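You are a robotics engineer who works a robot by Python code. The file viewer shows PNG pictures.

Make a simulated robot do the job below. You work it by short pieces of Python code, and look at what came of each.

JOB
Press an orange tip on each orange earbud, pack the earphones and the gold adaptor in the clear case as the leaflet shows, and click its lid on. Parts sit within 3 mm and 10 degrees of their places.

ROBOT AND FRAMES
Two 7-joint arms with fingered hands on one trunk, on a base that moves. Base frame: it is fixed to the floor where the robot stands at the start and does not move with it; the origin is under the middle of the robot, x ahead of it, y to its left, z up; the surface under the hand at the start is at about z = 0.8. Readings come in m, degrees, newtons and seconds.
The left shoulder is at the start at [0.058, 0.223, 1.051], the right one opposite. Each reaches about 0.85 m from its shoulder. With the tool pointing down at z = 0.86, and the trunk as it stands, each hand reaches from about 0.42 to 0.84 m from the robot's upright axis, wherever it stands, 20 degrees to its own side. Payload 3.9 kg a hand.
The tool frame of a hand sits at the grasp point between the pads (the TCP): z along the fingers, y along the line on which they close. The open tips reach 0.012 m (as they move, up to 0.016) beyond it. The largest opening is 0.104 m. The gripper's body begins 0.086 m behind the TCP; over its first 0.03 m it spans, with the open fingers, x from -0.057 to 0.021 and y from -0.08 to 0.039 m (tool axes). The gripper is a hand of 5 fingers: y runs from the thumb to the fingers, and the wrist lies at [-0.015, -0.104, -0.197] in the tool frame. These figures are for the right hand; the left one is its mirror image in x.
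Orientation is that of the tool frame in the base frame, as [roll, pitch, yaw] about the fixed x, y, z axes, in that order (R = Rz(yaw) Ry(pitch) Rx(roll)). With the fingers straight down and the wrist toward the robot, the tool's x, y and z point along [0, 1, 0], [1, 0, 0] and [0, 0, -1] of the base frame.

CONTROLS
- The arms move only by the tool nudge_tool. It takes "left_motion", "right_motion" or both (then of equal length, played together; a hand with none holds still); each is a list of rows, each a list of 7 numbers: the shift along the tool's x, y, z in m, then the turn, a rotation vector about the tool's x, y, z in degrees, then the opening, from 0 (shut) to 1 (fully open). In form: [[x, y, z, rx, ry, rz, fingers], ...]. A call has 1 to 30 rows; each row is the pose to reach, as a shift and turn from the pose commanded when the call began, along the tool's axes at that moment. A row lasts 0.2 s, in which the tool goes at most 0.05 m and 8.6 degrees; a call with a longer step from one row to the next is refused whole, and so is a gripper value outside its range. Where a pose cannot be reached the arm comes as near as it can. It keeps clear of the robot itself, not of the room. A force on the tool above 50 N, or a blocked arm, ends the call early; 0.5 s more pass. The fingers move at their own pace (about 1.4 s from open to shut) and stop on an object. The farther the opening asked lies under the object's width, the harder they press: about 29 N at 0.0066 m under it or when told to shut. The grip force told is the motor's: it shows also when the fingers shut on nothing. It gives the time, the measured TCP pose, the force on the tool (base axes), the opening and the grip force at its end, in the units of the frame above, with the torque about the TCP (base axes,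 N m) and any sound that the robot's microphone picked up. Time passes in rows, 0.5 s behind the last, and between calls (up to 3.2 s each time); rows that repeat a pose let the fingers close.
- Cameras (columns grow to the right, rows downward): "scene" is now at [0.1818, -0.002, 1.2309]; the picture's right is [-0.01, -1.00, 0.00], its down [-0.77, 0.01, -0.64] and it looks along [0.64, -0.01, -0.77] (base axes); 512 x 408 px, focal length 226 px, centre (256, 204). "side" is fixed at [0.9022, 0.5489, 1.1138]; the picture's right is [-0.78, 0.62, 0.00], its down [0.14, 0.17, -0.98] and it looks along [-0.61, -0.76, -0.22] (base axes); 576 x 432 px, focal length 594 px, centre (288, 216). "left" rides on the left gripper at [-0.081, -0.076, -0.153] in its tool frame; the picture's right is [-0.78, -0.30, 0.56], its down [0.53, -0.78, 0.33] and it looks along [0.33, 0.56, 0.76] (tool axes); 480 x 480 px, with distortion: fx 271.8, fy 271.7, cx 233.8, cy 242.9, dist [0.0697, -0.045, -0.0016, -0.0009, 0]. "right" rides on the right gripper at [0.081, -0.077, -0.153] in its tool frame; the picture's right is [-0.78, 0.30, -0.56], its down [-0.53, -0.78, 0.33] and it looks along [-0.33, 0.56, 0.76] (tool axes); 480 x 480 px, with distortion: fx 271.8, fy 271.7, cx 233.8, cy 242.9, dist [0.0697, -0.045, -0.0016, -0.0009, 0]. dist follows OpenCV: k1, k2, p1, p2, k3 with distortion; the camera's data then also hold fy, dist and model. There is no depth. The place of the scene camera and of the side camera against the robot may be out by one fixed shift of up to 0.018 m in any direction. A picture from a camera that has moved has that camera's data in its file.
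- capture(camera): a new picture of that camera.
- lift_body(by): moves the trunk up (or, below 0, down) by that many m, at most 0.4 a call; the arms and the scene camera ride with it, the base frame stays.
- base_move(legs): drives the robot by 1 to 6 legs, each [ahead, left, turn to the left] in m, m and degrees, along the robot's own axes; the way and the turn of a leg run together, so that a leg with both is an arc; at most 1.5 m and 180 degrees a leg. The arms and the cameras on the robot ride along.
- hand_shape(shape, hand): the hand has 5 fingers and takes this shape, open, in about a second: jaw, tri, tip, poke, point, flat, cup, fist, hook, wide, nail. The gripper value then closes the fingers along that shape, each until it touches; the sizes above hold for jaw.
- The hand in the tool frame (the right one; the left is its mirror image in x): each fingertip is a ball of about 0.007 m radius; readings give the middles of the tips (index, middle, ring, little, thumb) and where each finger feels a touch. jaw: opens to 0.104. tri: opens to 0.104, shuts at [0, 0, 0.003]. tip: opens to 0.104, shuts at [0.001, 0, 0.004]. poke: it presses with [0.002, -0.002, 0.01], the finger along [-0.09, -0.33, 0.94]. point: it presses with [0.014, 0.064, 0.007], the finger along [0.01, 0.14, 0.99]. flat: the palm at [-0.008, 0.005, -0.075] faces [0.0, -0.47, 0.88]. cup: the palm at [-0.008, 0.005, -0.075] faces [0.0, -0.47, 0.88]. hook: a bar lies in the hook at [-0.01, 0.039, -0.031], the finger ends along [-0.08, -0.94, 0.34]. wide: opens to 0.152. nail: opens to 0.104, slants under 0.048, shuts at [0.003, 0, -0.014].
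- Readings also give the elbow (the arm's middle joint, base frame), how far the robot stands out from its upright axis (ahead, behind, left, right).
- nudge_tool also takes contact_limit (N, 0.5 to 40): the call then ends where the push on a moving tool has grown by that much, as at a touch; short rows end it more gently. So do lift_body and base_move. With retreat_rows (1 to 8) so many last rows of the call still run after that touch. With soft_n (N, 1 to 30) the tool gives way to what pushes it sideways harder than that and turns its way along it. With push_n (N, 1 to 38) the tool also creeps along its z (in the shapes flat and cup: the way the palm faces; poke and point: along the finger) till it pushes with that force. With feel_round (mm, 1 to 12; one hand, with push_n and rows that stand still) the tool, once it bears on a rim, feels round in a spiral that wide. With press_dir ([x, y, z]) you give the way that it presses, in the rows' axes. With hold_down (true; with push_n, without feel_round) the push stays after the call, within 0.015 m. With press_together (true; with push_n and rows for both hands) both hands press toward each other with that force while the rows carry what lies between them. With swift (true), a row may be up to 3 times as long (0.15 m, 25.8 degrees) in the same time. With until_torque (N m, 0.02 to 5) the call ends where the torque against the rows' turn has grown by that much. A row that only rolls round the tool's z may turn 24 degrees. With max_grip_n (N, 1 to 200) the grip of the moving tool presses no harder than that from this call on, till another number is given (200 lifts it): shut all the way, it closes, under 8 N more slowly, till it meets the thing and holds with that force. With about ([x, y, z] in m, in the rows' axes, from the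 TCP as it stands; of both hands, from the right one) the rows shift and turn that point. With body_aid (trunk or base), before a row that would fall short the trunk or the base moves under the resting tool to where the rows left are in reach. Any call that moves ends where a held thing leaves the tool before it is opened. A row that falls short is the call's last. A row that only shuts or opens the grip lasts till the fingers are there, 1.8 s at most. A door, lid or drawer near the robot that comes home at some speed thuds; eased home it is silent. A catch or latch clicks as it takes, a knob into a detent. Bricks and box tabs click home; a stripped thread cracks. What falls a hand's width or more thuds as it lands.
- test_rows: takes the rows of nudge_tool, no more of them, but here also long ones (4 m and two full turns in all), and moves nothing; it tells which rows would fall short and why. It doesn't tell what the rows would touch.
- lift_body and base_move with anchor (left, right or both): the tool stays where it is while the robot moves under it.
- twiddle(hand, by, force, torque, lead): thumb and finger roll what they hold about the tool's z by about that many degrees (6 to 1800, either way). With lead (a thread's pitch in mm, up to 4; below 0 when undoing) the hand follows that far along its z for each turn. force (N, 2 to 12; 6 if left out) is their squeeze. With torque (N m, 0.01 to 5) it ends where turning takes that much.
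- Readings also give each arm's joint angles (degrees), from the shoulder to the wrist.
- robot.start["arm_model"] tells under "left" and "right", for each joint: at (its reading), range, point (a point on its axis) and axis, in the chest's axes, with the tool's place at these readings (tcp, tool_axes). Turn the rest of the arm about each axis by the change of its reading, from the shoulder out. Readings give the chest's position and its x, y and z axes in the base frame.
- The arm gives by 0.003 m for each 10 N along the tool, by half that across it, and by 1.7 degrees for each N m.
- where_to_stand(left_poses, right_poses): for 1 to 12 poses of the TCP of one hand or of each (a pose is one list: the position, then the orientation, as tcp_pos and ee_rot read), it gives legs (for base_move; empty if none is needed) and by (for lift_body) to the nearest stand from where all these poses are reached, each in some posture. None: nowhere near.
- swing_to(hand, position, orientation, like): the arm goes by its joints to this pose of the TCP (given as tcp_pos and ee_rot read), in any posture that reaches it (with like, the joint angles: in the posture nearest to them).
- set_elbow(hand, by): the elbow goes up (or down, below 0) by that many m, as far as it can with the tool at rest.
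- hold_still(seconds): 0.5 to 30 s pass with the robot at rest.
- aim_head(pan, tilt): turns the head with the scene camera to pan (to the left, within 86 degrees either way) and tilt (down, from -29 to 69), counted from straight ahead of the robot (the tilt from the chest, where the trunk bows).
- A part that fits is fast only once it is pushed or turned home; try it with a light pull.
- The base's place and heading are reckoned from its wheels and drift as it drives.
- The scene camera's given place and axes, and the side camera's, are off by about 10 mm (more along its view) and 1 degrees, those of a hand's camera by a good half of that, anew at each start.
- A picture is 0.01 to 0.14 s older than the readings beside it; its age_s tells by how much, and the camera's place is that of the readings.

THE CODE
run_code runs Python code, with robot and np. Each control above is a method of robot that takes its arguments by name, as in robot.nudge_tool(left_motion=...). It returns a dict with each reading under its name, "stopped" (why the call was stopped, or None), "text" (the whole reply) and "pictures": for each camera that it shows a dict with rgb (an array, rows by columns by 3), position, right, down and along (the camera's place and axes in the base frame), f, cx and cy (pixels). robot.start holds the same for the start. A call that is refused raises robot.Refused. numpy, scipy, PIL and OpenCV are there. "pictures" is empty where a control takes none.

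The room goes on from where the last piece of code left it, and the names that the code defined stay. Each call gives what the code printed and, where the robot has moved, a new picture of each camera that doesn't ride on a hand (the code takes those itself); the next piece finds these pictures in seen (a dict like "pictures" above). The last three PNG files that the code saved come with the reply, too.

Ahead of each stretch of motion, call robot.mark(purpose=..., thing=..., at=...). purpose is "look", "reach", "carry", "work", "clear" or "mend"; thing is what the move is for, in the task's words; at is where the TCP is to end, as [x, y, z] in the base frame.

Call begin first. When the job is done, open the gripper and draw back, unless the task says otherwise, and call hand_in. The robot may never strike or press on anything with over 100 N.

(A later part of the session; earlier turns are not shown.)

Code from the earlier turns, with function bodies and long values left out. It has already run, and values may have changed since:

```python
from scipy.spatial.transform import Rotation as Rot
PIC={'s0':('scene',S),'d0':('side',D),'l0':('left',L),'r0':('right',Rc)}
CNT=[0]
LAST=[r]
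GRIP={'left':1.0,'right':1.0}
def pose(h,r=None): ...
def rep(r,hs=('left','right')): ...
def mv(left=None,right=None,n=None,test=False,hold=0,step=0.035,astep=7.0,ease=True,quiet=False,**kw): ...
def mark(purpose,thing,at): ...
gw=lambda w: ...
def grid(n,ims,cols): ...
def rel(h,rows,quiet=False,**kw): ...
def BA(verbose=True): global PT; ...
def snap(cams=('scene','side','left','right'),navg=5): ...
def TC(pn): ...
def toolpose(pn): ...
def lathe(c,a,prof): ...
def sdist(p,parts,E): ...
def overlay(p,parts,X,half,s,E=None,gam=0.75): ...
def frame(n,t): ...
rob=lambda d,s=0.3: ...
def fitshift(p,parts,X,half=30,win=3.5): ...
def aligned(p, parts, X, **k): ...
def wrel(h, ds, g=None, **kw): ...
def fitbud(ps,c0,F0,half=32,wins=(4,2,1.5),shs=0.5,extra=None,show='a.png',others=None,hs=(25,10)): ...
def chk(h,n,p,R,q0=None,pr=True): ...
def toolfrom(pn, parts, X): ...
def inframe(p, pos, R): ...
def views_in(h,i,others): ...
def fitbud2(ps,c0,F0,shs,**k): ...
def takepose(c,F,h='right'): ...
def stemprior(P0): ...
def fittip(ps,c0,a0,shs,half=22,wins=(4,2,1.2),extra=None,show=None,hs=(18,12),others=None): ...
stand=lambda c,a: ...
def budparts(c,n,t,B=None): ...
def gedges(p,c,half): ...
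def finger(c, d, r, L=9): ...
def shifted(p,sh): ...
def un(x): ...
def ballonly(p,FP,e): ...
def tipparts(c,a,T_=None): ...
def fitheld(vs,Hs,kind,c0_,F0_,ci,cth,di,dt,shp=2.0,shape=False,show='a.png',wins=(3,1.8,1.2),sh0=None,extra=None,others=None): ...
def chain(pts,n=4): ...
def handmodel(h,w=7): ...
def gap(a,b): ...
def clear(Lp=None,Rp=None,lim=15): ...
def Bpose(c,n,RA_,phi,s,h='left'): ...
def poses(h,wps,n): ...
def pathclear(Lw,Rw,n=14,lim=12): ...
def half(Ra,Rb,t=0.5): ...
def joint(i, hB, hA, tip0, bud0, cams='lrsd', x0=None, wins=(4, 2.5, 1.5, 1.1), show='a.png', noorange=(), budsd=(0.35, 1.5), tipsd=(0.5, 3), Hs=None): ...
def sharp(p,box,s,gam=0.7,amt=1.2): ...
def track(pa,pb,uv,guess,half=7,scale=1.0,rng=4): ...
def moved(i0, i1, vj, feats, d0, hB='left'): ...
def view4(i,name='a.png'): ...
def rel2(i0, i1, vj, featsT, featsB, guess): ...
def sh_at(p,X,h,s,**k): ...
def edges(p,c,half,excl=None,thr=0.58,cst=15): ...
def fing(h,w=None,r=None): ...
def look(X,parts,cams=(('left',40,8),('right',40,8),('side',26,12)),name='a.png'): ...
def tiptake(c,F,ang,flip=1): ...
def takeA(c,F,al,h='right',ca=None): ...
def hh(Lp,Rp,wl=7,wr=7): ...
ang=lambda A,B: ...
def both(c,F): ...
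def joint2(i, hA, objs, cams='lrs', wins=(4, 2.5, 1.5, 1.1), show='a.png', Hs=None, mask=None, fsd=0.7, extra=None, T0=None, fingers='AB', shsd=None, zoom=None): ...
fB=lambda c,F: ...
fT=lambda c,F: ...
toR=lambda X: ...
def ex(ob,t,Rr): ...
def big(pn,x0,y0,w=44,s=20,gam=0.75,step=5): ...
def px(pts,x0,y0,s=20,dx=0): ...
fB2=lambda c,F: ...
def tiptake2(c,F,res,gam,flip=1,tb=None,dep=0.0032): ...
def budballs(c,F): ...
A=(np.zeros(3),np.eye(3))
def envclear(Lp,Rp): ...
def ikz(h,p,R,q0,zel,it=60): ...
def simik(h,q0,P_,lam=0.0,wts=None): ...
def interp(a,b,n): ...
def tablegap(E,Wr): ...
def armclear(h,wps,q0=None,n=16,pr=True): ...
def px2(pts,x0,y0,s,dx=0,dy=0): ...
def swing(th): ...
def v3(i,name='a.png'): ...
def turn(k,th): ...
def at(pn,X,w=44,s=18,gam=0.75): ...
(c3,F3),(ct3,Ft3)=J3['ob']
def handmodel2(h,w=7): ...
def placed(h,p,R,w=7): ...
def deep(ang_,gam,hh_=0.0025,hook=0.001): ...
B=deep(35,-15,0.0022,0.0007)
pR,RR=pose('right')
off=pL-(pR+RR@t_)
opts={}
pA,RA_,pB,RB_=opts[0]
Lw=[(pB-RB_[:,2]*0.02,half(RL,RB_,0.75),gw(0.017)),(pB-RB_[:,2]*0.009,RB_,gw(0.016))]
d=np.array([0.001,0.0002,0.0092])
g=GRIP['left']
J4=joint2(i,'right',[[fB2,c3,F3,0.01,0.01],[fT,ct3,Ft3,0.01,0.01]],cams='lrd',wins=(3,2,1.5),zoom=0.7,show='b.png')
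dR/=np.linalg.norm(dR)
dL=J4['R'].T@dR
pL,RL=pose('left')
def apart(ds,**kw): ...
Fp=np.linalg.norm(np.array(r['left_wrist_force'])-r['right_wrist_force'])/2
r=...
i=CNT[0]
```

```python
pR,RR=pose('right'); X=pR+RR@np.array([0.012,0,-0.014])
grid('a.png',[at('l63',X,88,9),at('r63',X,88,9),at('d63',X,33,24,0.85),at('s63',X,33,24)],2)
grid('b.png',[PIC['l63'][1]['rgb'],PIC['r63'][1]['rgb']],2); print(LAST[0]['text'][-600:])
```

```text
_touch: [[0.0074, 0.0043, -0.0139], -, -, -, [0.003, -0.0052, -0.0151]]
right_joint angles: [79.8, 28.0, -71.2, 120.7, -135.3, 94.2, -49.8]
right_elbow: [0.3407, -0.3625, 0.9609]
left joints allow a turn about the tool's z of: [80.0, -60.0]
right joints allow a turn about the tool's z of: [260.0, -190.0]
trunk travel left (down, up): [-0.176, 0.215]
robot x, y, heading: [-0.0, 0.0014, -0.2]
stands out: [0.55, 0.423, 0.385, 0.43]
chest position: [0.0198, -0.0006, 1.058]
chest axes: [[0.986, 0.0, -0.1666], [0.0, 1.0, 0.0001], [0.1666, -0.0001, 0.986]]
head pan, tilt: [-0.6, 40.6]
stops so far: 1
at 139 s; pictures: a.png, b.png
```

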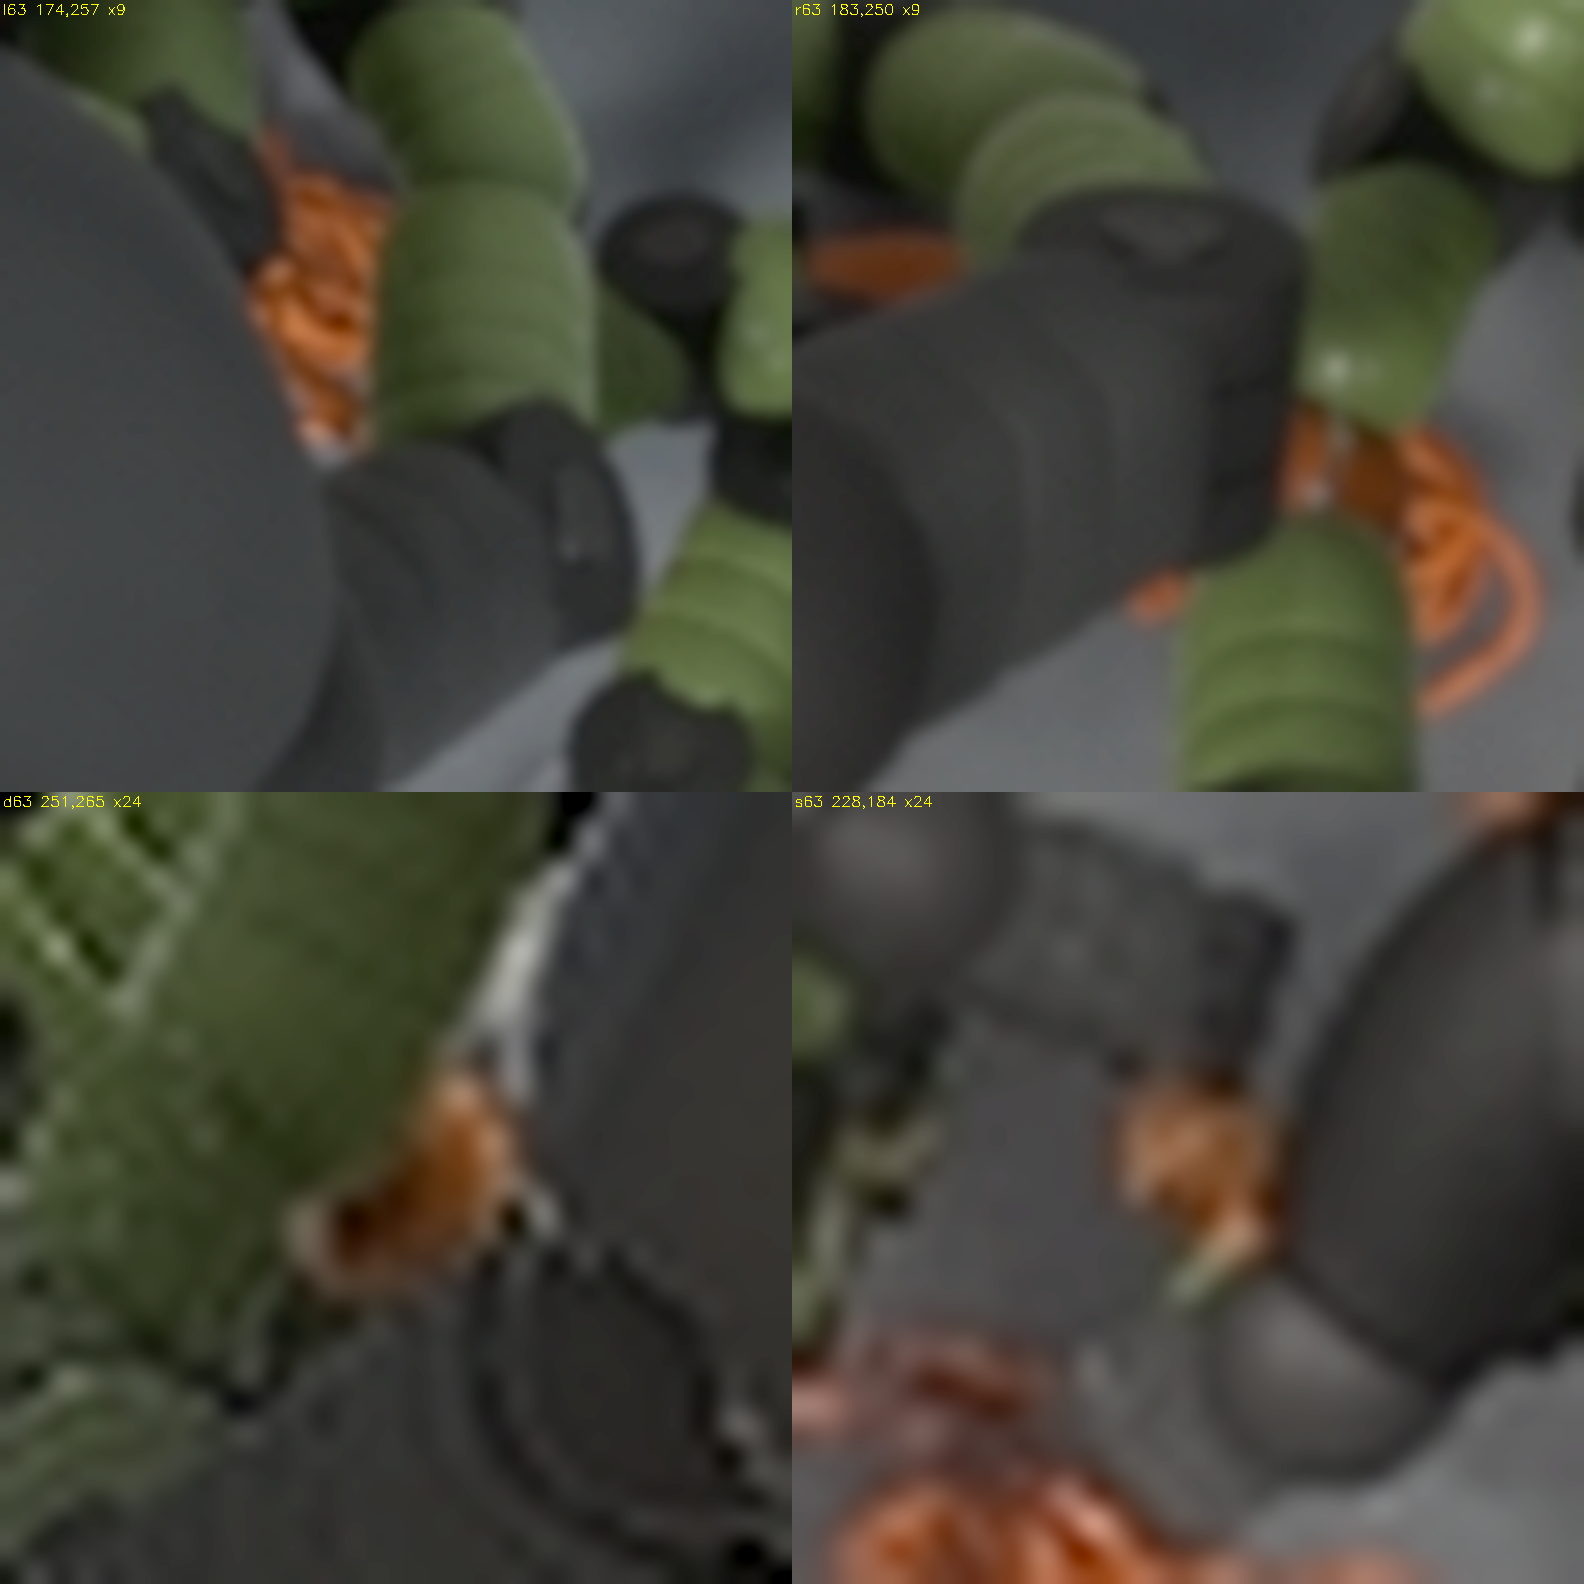

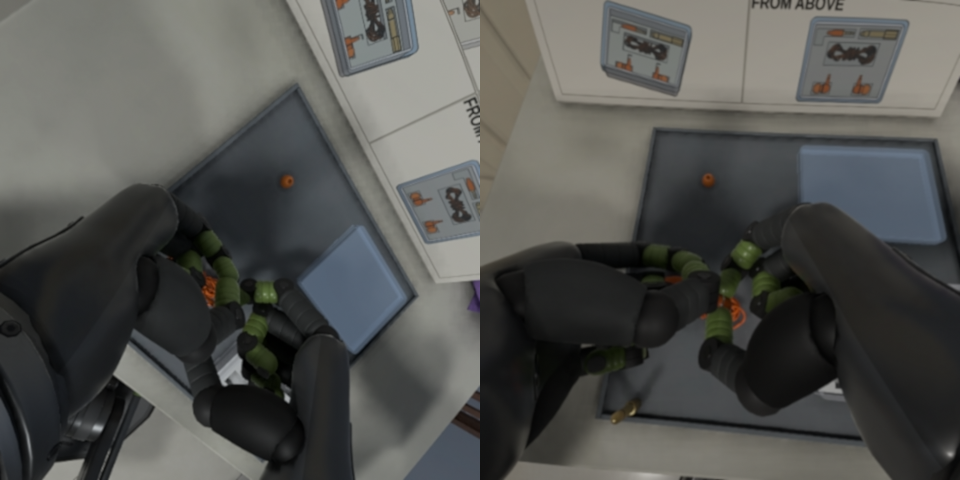

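```python
pL,RL=pose('left'); mark('mend','orange tip',pL+RL@np.array([0,0,-0.018]))
r=rel('left',[[-0.002,0,-0.005,0,0,0,0],[-0.001,0,-0.012,0,0,0,gw(0.008)],[0.002,0,-0.02,0,0,0,gw(0.018)]],max_grip_n=8); rep(r,['right'])
cs=snap(); i=CNT[0]
grid('a.png',[at('l%d'%i,X),at('r%d'%i,X),at('d%d'%i,X,33,24,0.85),at('s%d'%i,X,22,36)],2)
```

```text
stopped: None | clock 140.5 | {'right_touch': [[0.0044, 0.0039, -0.0139], None, None, None, [0.0032, -0.0072, -0.0153]], "left joints allow a turn about the tool's z of": [90.0, -60.0], 'stops so far': 1}
left uvz [-80.4953 -39.6101 885.8   ] rot [-123.5, 28.8, 161.6] F [0.0, 0.1, -0.2] T [0.01, 0.01, -0.01] w 0.0165 gf 0.0 idx [-0.0033, 0.0168, -0.0129] th [-0.0016, -0.016, -0.0152] q [55.5, 19.7, -32.1, 112.6, 53.7, -100.0, 122.0]
stopped: None | clock 140.5 | {'right_touch': [[0.0044, 0.0039, -0.0139], None, None, None, [0.0032, -0.0072, -0.0153]], "left joints allow a turn about the tool's z of": [90.0, -60.0], 'stops so far': 1}
right uvz [-64.5537 -53.7906 859.3   ] rot [-161.5, -31.5, 46.9] F [0.1, 1.4, -0.7] T [-0.01, -0.04, 0.03] w 0.0055 gf 7.6 idx [0.0033, 0.009, -0.0146] th [0.0029, -0.0118, -0.0149] q [79.9, 28.0, -71.2, 120.7, -135.3, 94.2, -49.8]
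snap 64
at 141 s; pictures: scene, side, a.png
```

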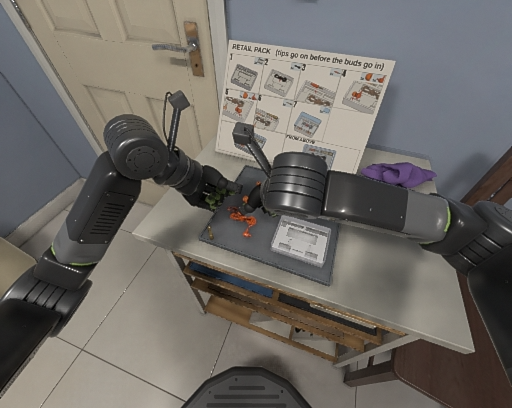

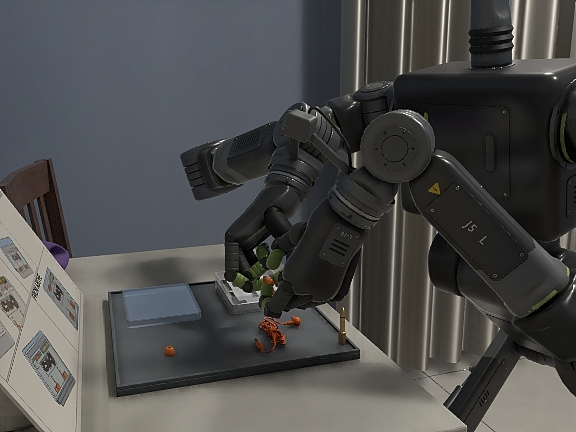

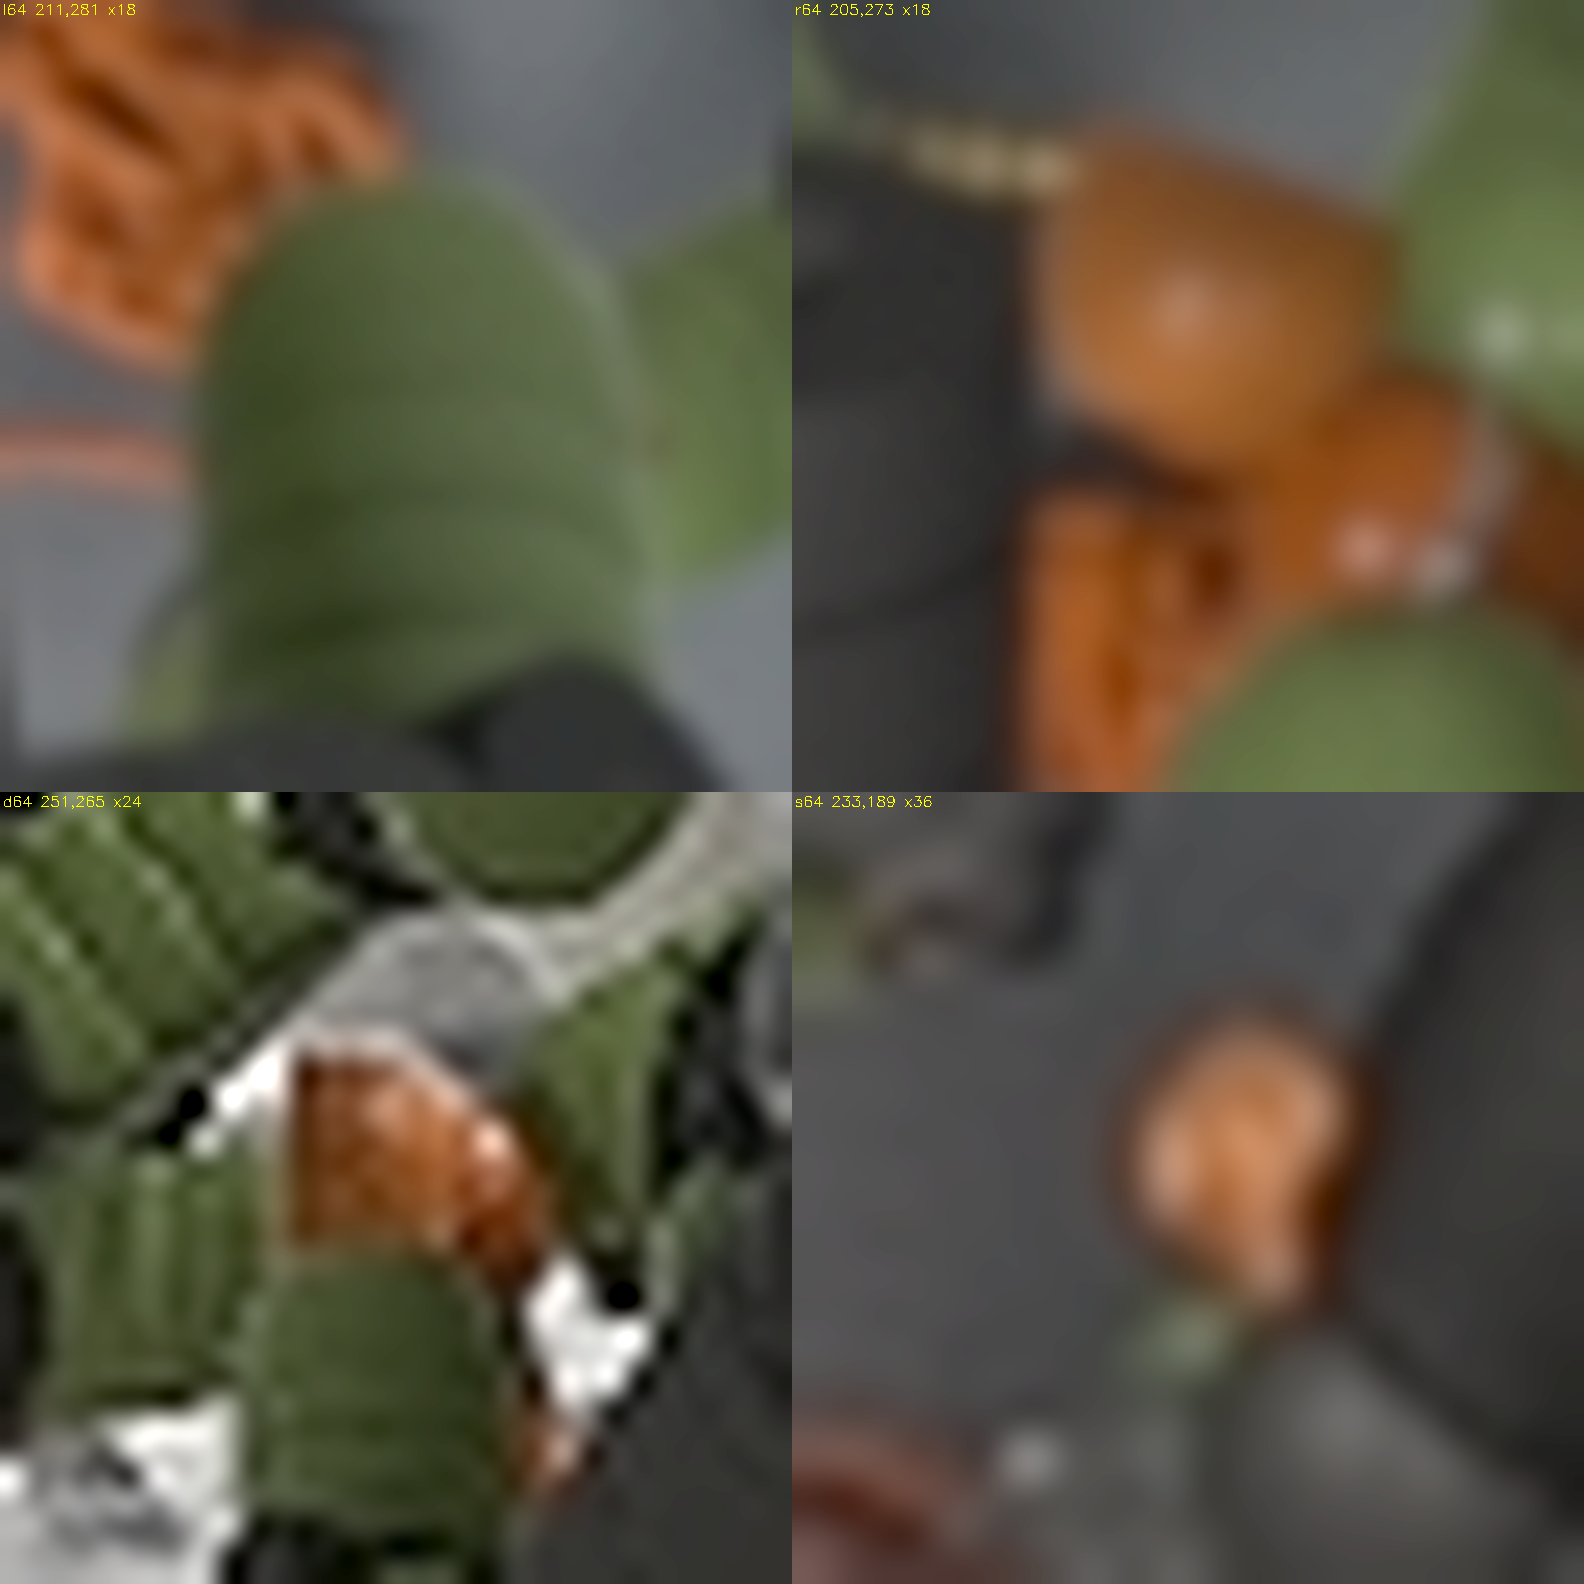

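```python
B=deep(35,-13,0.0036,0.0013); print([(float(a),b) for a,b in hh(B,A,7,6)])
pR,RR=pose('right'); pL,RL=pose('left')
offs=[np.array([0.38,0.02,1.86]),np.array([-0.22,-0.87,1.66]),np.array([0.67,0.56,1.13])]; dt=np.mean(offs,0)/1000
pB=pR+RR@(B[0]-dt); RB_=RR@B[1]
mark('mend','orange tip',pB)
r=mv(left=[(pB-RB_[:,2]*0.012,RB_,gw(0.017)),(pB,RB_,gw(0.017))],step=0.012,contact_limit=3.0)
cs=snap(); i=CNT[0]; v3(i)
J4=joint2(i,'right',[[fB2,c3,F3,0.01,0.01],[fT,ct3,Ft3,0.01,0.01]],cams='lrd',wins=(3,2,1.5),zoom=0.7,show='b.png')
print('to go (left tool):',(B[0]-J4['t'])@J4['R']*1000)
```

```text
[(-0.3, 'Linail-Rinail'), (-0.3, 'Lthumb-Rthumb'), (0.6, 'Linail-Rindex')]
stopped: None | clock 143.0 | {'right_touch': [[0.004, 0.0037, -0.0137], None, None, None, [0.0033, -0.0073, -0.0143]], "left joints allow a turn about the tool's z of": [80.0, -60.0], 'stops so far': 1}
left uvz [-54.8776 -43.1857 869.4   ] rot [-121.1, 28.1, 162.5] F [0.0, 0.4, 0.2] T [-0.01, -0.01, -0.02] w 0.0168 gf 0.1 idx [-0.0033, 0.0168, -0.0129] th [-0.0026, -0.0172, -0.0153] q [52.7, 17.7, -33.8, 113.5, 51.7, -98.1, 123.8]
snap 65
dt [-0.86  0.94  1.06] A fingers [[4.1, 9.1, -14.5], [3.0, -12.3, -14.4]] B fingers [[-3.4, 17.4, -13.4], [-1.9, -17.6, -14.9]] shifts [ 0.1  0.  -0.   0.4 -1.   0.2]
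  in right [ -0.1  -1.4 -12.9] [0.998 0.049 0.049] [-0.05  0.01  1.  ] | in left [ 6.3 -4.6 -3.1] [-0.581  0.214 -0.785] [ 0.46  0.88 -0.1 ]
  in right [ 16.3   5.  -15.8] [-0.259 -0.843  0.471] [ 0.97 -0.23  0.11] | in left [ -8.7  -1.9 -12.3] [ 0.94   0.004 -0.342] [-0.34  0.14 -0.93]
to go (left tool): [-1.9173 -0.0906  1.9586]
at 143 s; pictures: scene, side, a.png, b.png
```

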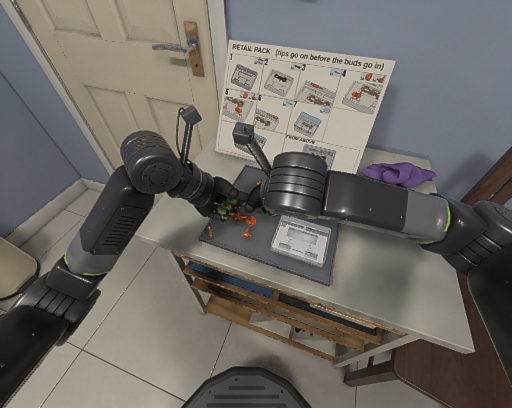

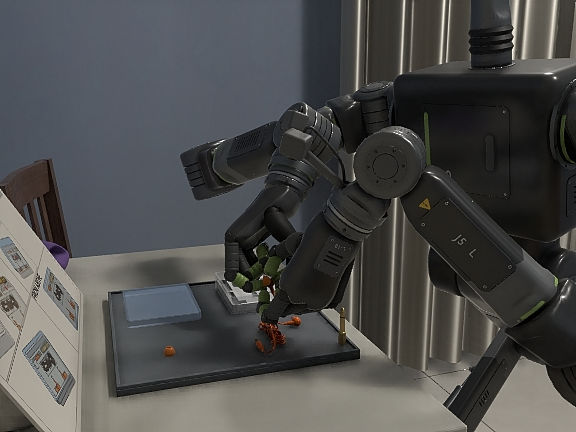

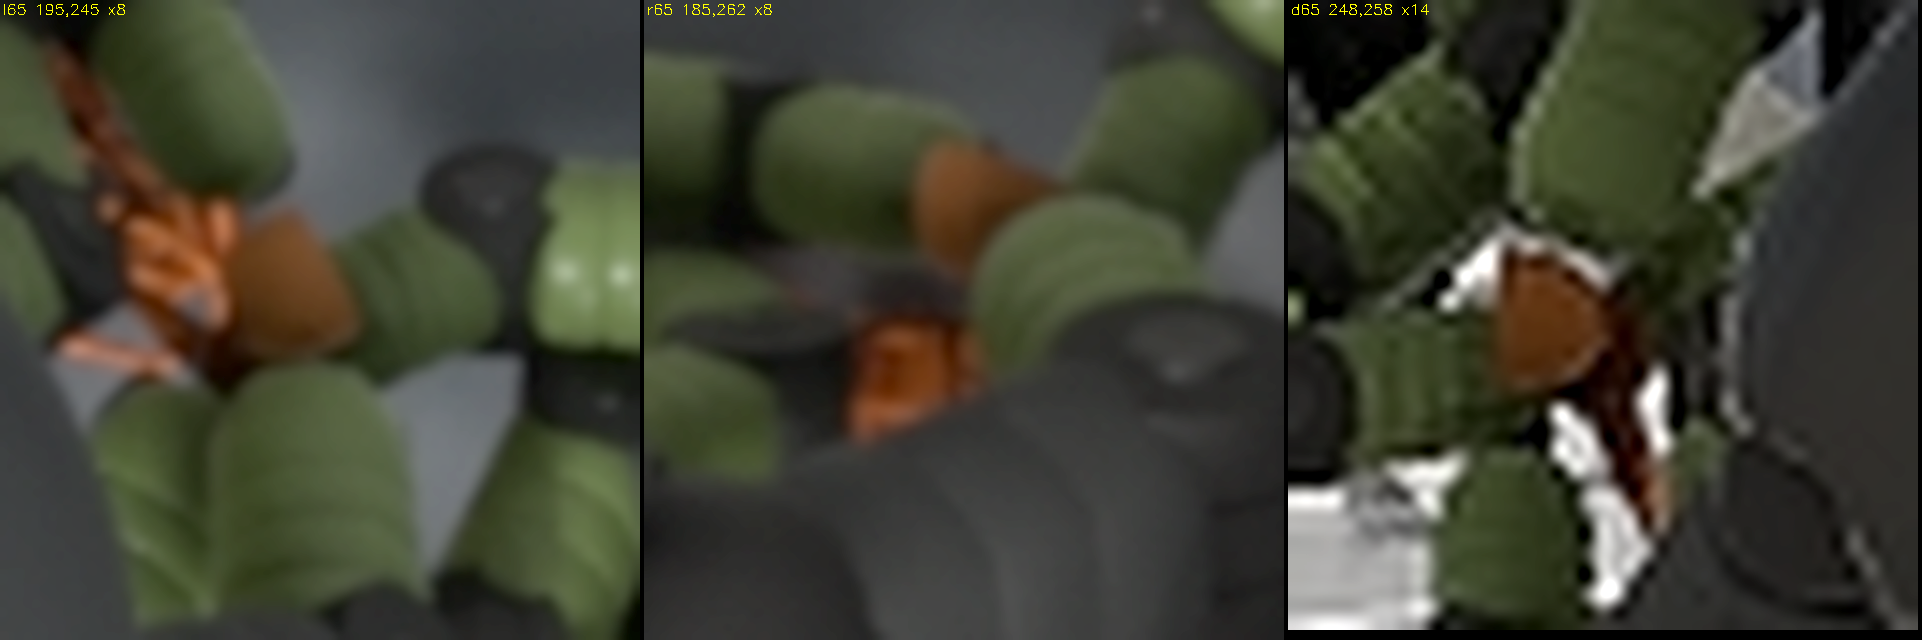

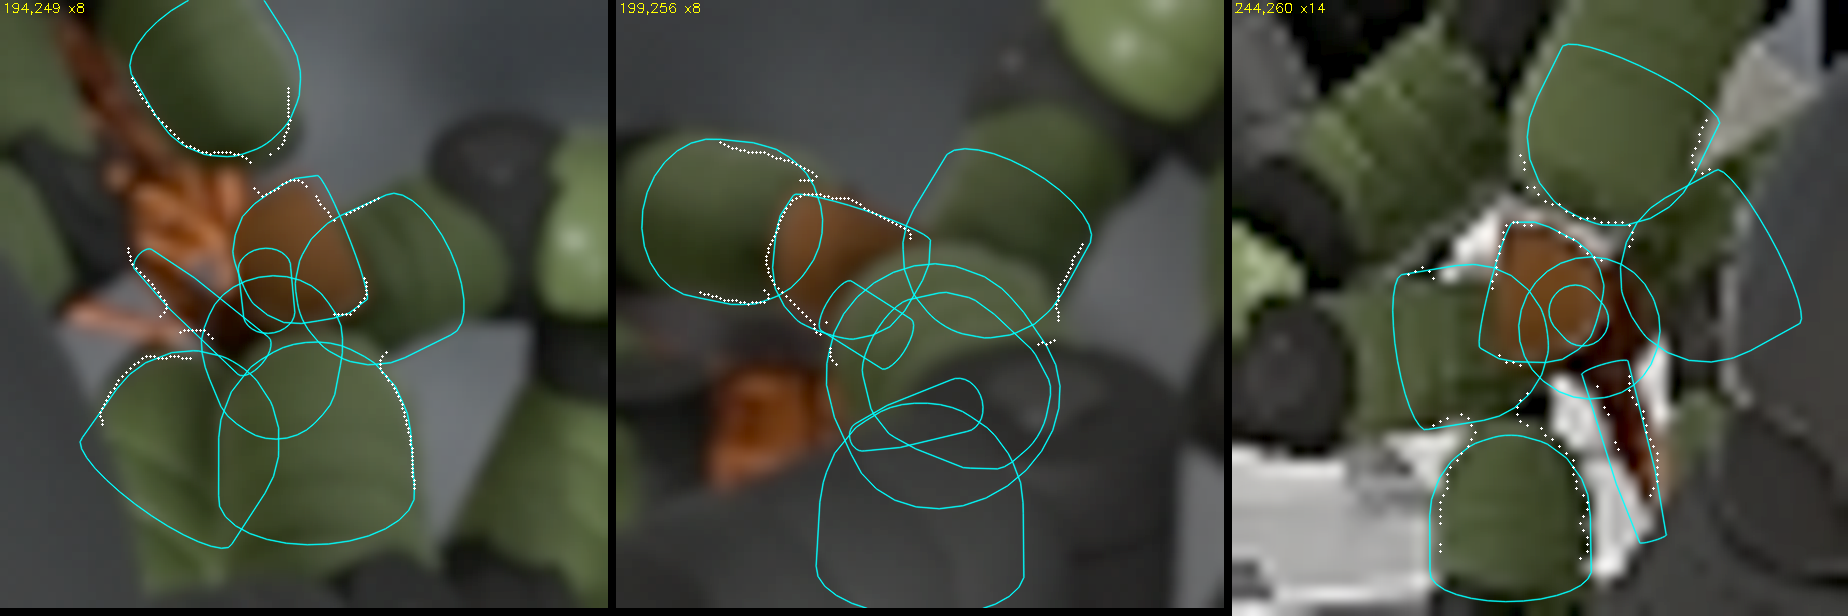

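```python
d=np.array([-0.0015,0,0.002]); g=GRIP['left']
r=rel('left',[[*d,0,0,0,g],[*d,0,0,0,0],[*d,0,0,0,0]],max_grip_n=9)
cs=snap(); i=CNT[0]; v3(i)
J4=joint2(i,'right',[[fB2,c3,F3,0.01,0.01],[fT,ct3,Ft3,0.01,0.01]],cams='lrd',wins=(3,2,1.5),zoom=0.7,show='b.png')
print('to go (left tool):',(B[0]-J4['t'])@J4['R']*1000)
```

```text
stopped: None | clock 145.0 | {'left_mean force': [-0.63, -0.37, -0.07], 'left_touch': [[-0.0047, 0.0043, -0.0137], None, None, None, [-0.0026, -0.0077, -0.0143]], 'right_mean force': [0.5, 0.34, -0.29], 'right_touch': [[0.0049, 0.0044, -0.0131], None, None, None, [0.0043, -0.0074, -0.0155]], "left joints allow a turn about the tool's z of": [80.0, -60.0], 'stops so far': 1}
left uvz [-53.8051 -41.4977 867.5   ] rot [-121.1, 28.1, 162.5] F [-0.2, -0.5, -0.2] T [-0.02, 0.02, -0.01] w 0.0072 gf 4.1 idx [-0.0045, 0.009, -0.0137] th [-0.0036, -0.0128, -0.0146] q [52.7, 17.5, -34.1, 113.3, 51.4, -98.0, 123.8]
snap 66
dt [-1.28 -0.23  0.13] A fingers [[2.9, 8.9, -14.5], [2.6, -12.1, -15.1]] B fingers [[-3.7, 8.8, -13.9], [-3.4, -12.5, -14.8]] shifts [ 0.2 -0.  -0.4  0.8 -0.9  0.3]
  in right [ -0.1  -1.4 -12.9] [0.998 0.049 0.049] [-0.05  0.01  1.  ] | in left [ 6.9 -4.  -5.6] [-0.582  0.213 -0.785] [ 0.46  0.88 -0.1 ]
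  in right [ 16.3   5.  -15.8] [-0.259 -0.843  0.471] [ 0.97 -0.23  0.11] | in left [ -8.2  -1.4 -14.8] [ 0.939  0.006 -0.343] [-0.34  0.14 -0.93]
to go (left tool): [-1.3521  0.4891 -0.5071]
at 145 s; pictures: scene, side, a.png, b.png
```

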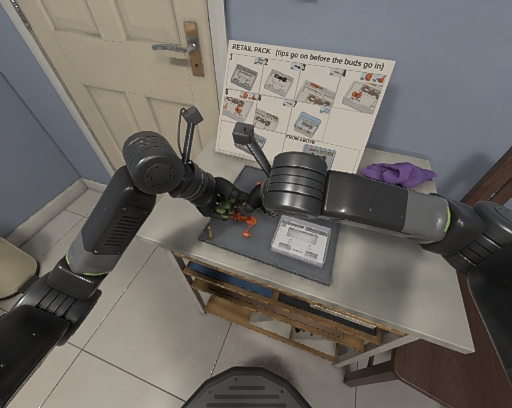

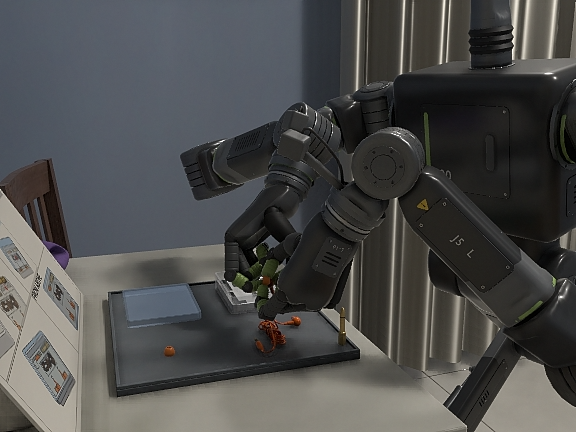

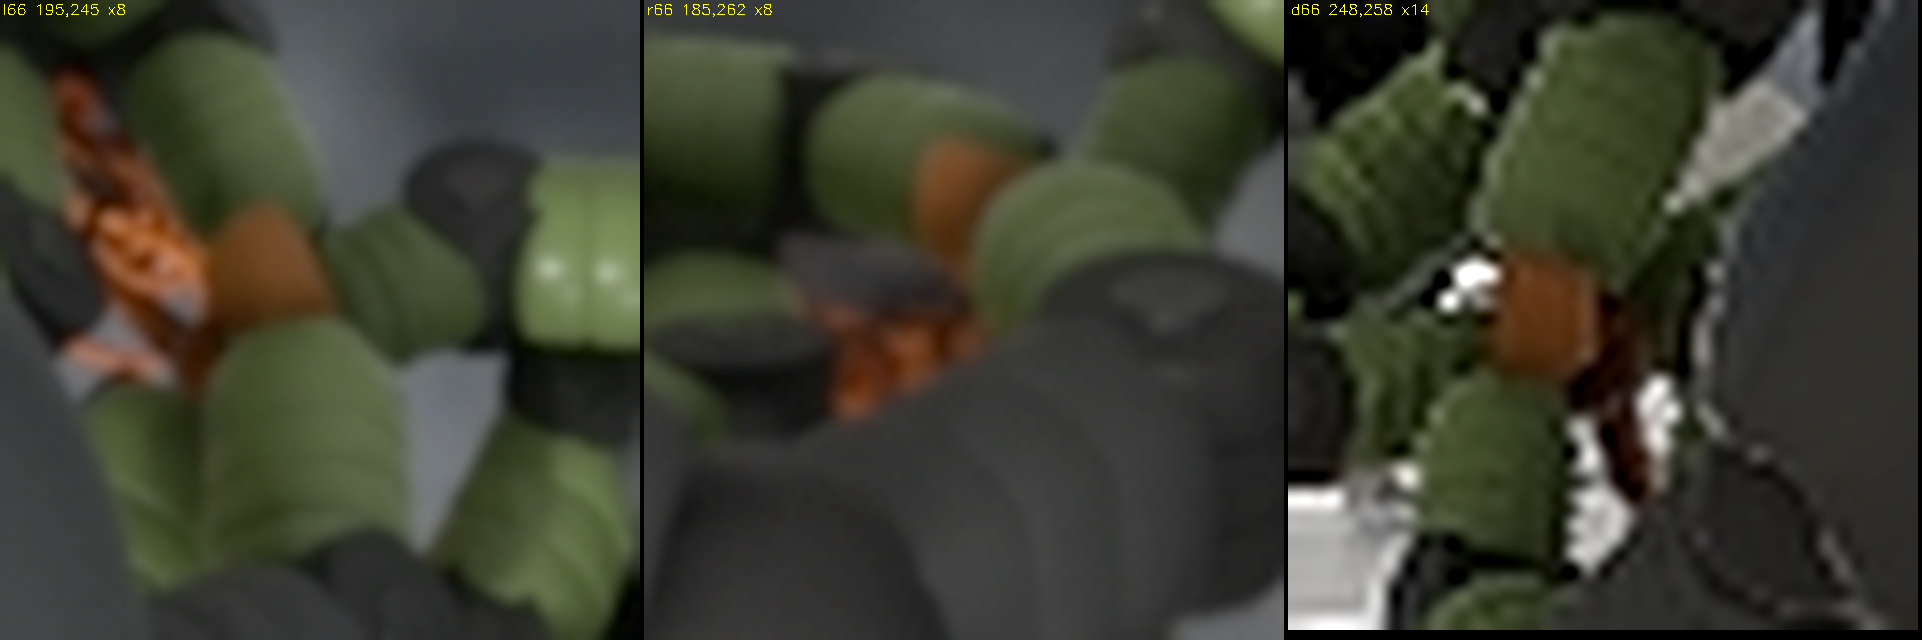

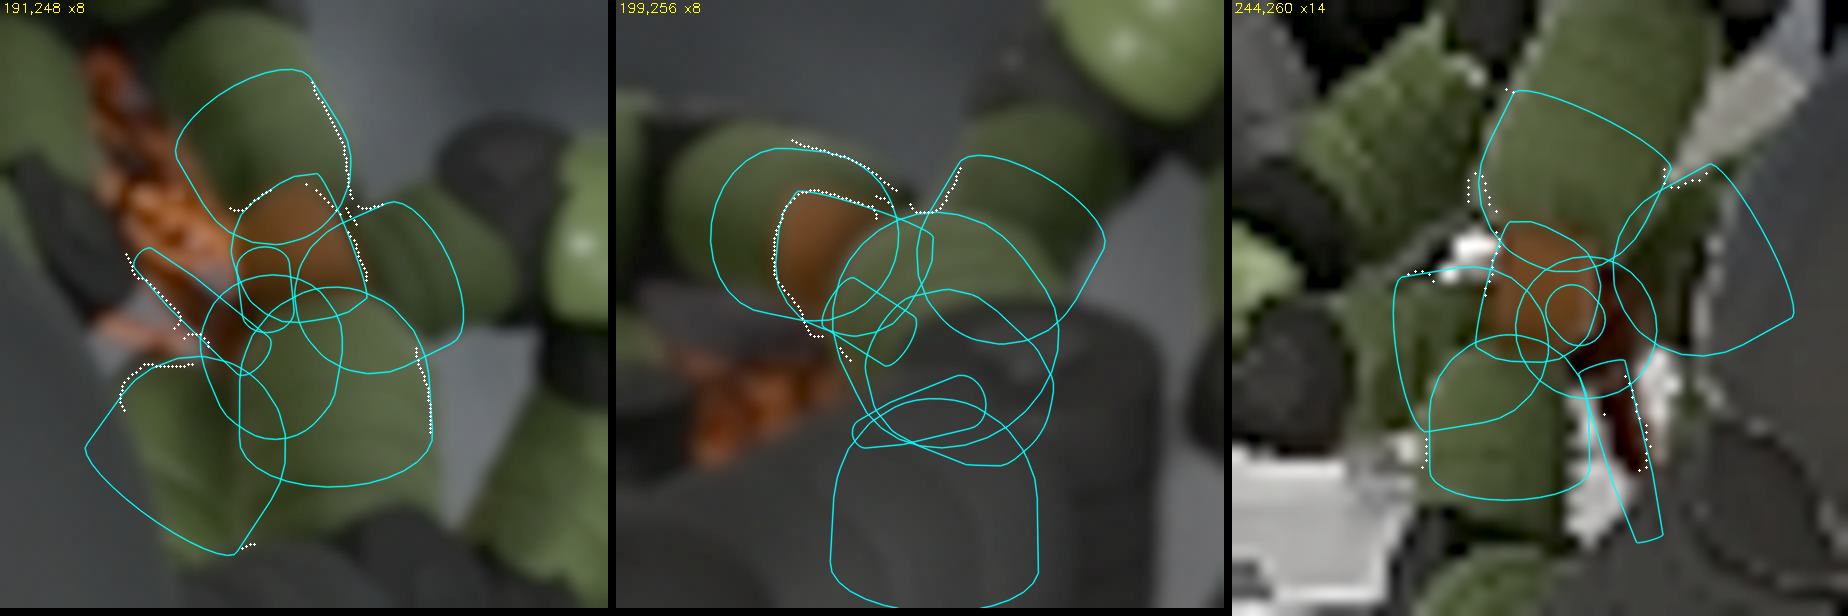

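```python
r=robot.nudge_tool(left_motion=[[0,0,0,0,0,0,0]]*2,right_motion=[[0,0,0,0,0,0,0]]*2,max_grip_n=19); LAST[0]=r; rep(r)
print(r['text'][-500:])
cs=snap(); i=CNT[0]; v3(i)
```

```text
stopped: None | clock 145.9 | {'left_mean force': [-0.64, -0.27, 0.33], 'left_touch': [[-0.0043, 0.003, -0.0119], None, None, None, [-0.0022, -0.0081, -0.013]], 'right_mean force': [0.65, -0.03, -0.19], 'right_touch': [[0.0037, 0.0053, -0.013], None, None, None, [0.0026, -0.0076, -0.0156]], "left joints allow a turn about the tool's z of": [80.0, -60.0], "right joints allow a turn about the tool's z of": [260.0, -190.0], 'stops so far': 1}
left uvz [-54.0982 -41.2877 867.6   ] rot [-121.1, 28.0, 162.5] F [-1.1, 0.0, -0.4] T [0.02, 0.01, 0.03] w 0.0054 gf 8.0 idx [-0.0045, 0.0074, -0.0144] th [-0.0036, -0.0128, -0.0146] q [52.7, 17.5, -34.1, 113.2, 51.4, -98.0, 123.8]
right uvz [-64.4955 -53.6617 859.2   ] rot [-161.4, -31.4, 46.9] F [0.5, -0.7, -0.4] T [0.0, 0.0, -0.03] w 0.0055 gf 19.2 idx [0.0038, 0.0088, -0.0136] th [0.0029, -0.0117, -0.0146] q [79.9, 28.0, -71.3, 120.6, -135.3, 94.2, -49.8]
0, -71.3, 120.6, -135.3, 94.2, -49.8]
right_elbow: [0.3407, -0.3625, 0.9609]
left joints allow a turn about the tool's z of: [80.0, -60.0]
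right joints allow a turn about the tool's z of: [260.0, -190.0]
trunk travel left (down, up): [-0.176, 0.215]
robot x, y, heading: [-0.0, 0.0014, -0.2]
stands out: [0.533, 0.423, 0.382, 0.429]
chest position: [0.0197, -0.0006, 1.058]
chest axes: [[0.986, 0.0, -0.1665], [0.0, 1.0, 0.0001], [0.1665, -0.0001, 0.986]]
head pan, tilt: [-0.6, 40.6]
stops so far: 1
snap 67
at 146 s; pictures: scene, side, a.png
```

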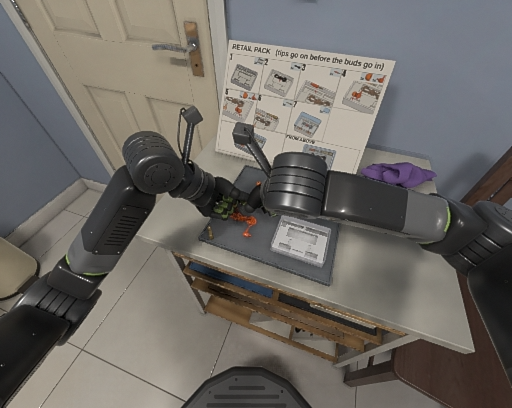

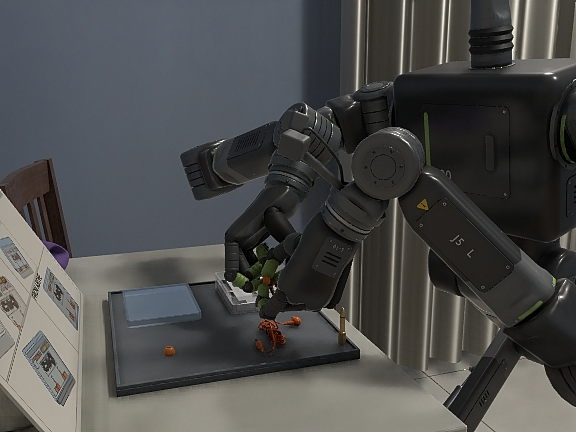

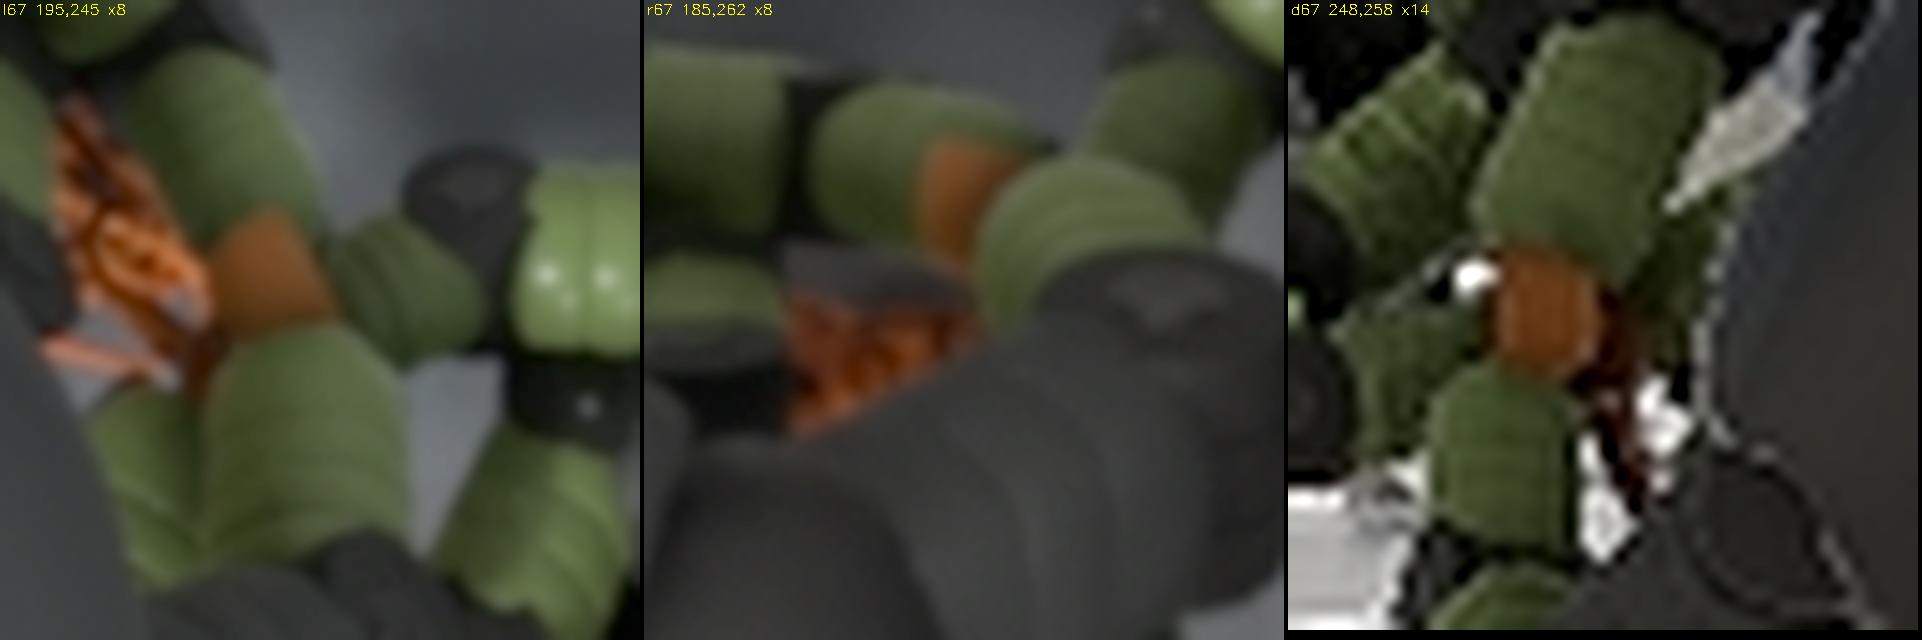

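```python
r=rel('left',[[0,0,0,0,0,0,0]],max_grip_n=40)
cs=snap(); i=CNT[0]; v3(i)
```

```text
stopped: None | clock 146.2 | {'left_mean force': [-0.34, -0.36, 0.7], 'left_touch': [[-0.0041, 0.0032, -0.013], None, None, None, [-0.0018, -0.0077, -0.0113]], 'right_mean force': [0.19, 0.37, -0.06], 'right_touch': [[0.0039, 0.0042, -0.0137], None, None, None, [0.0031, -0.0063, -0.0155]], "left joints allow a turn about the tool's z of": [80.0, -60.0], 'stops so far': 1}
left uvz [-53.9693 -41.3459 867.6   ] rot [-121.1, 28.0, 162.5] F [-1.1, -0.9, 0.2] T [0.01, 0.03, 0.06] w 0.0054 gf 12.7 idx [-0.0045, 0.0074, -0.0144] th [-0.0036, -0.0128, -0.0146] q [52.7, 17.5, -34.1, 113.2, 51.4, -98.0, 123.9]
snap 68
at 146 s; pictures: scene, side, a.png
```

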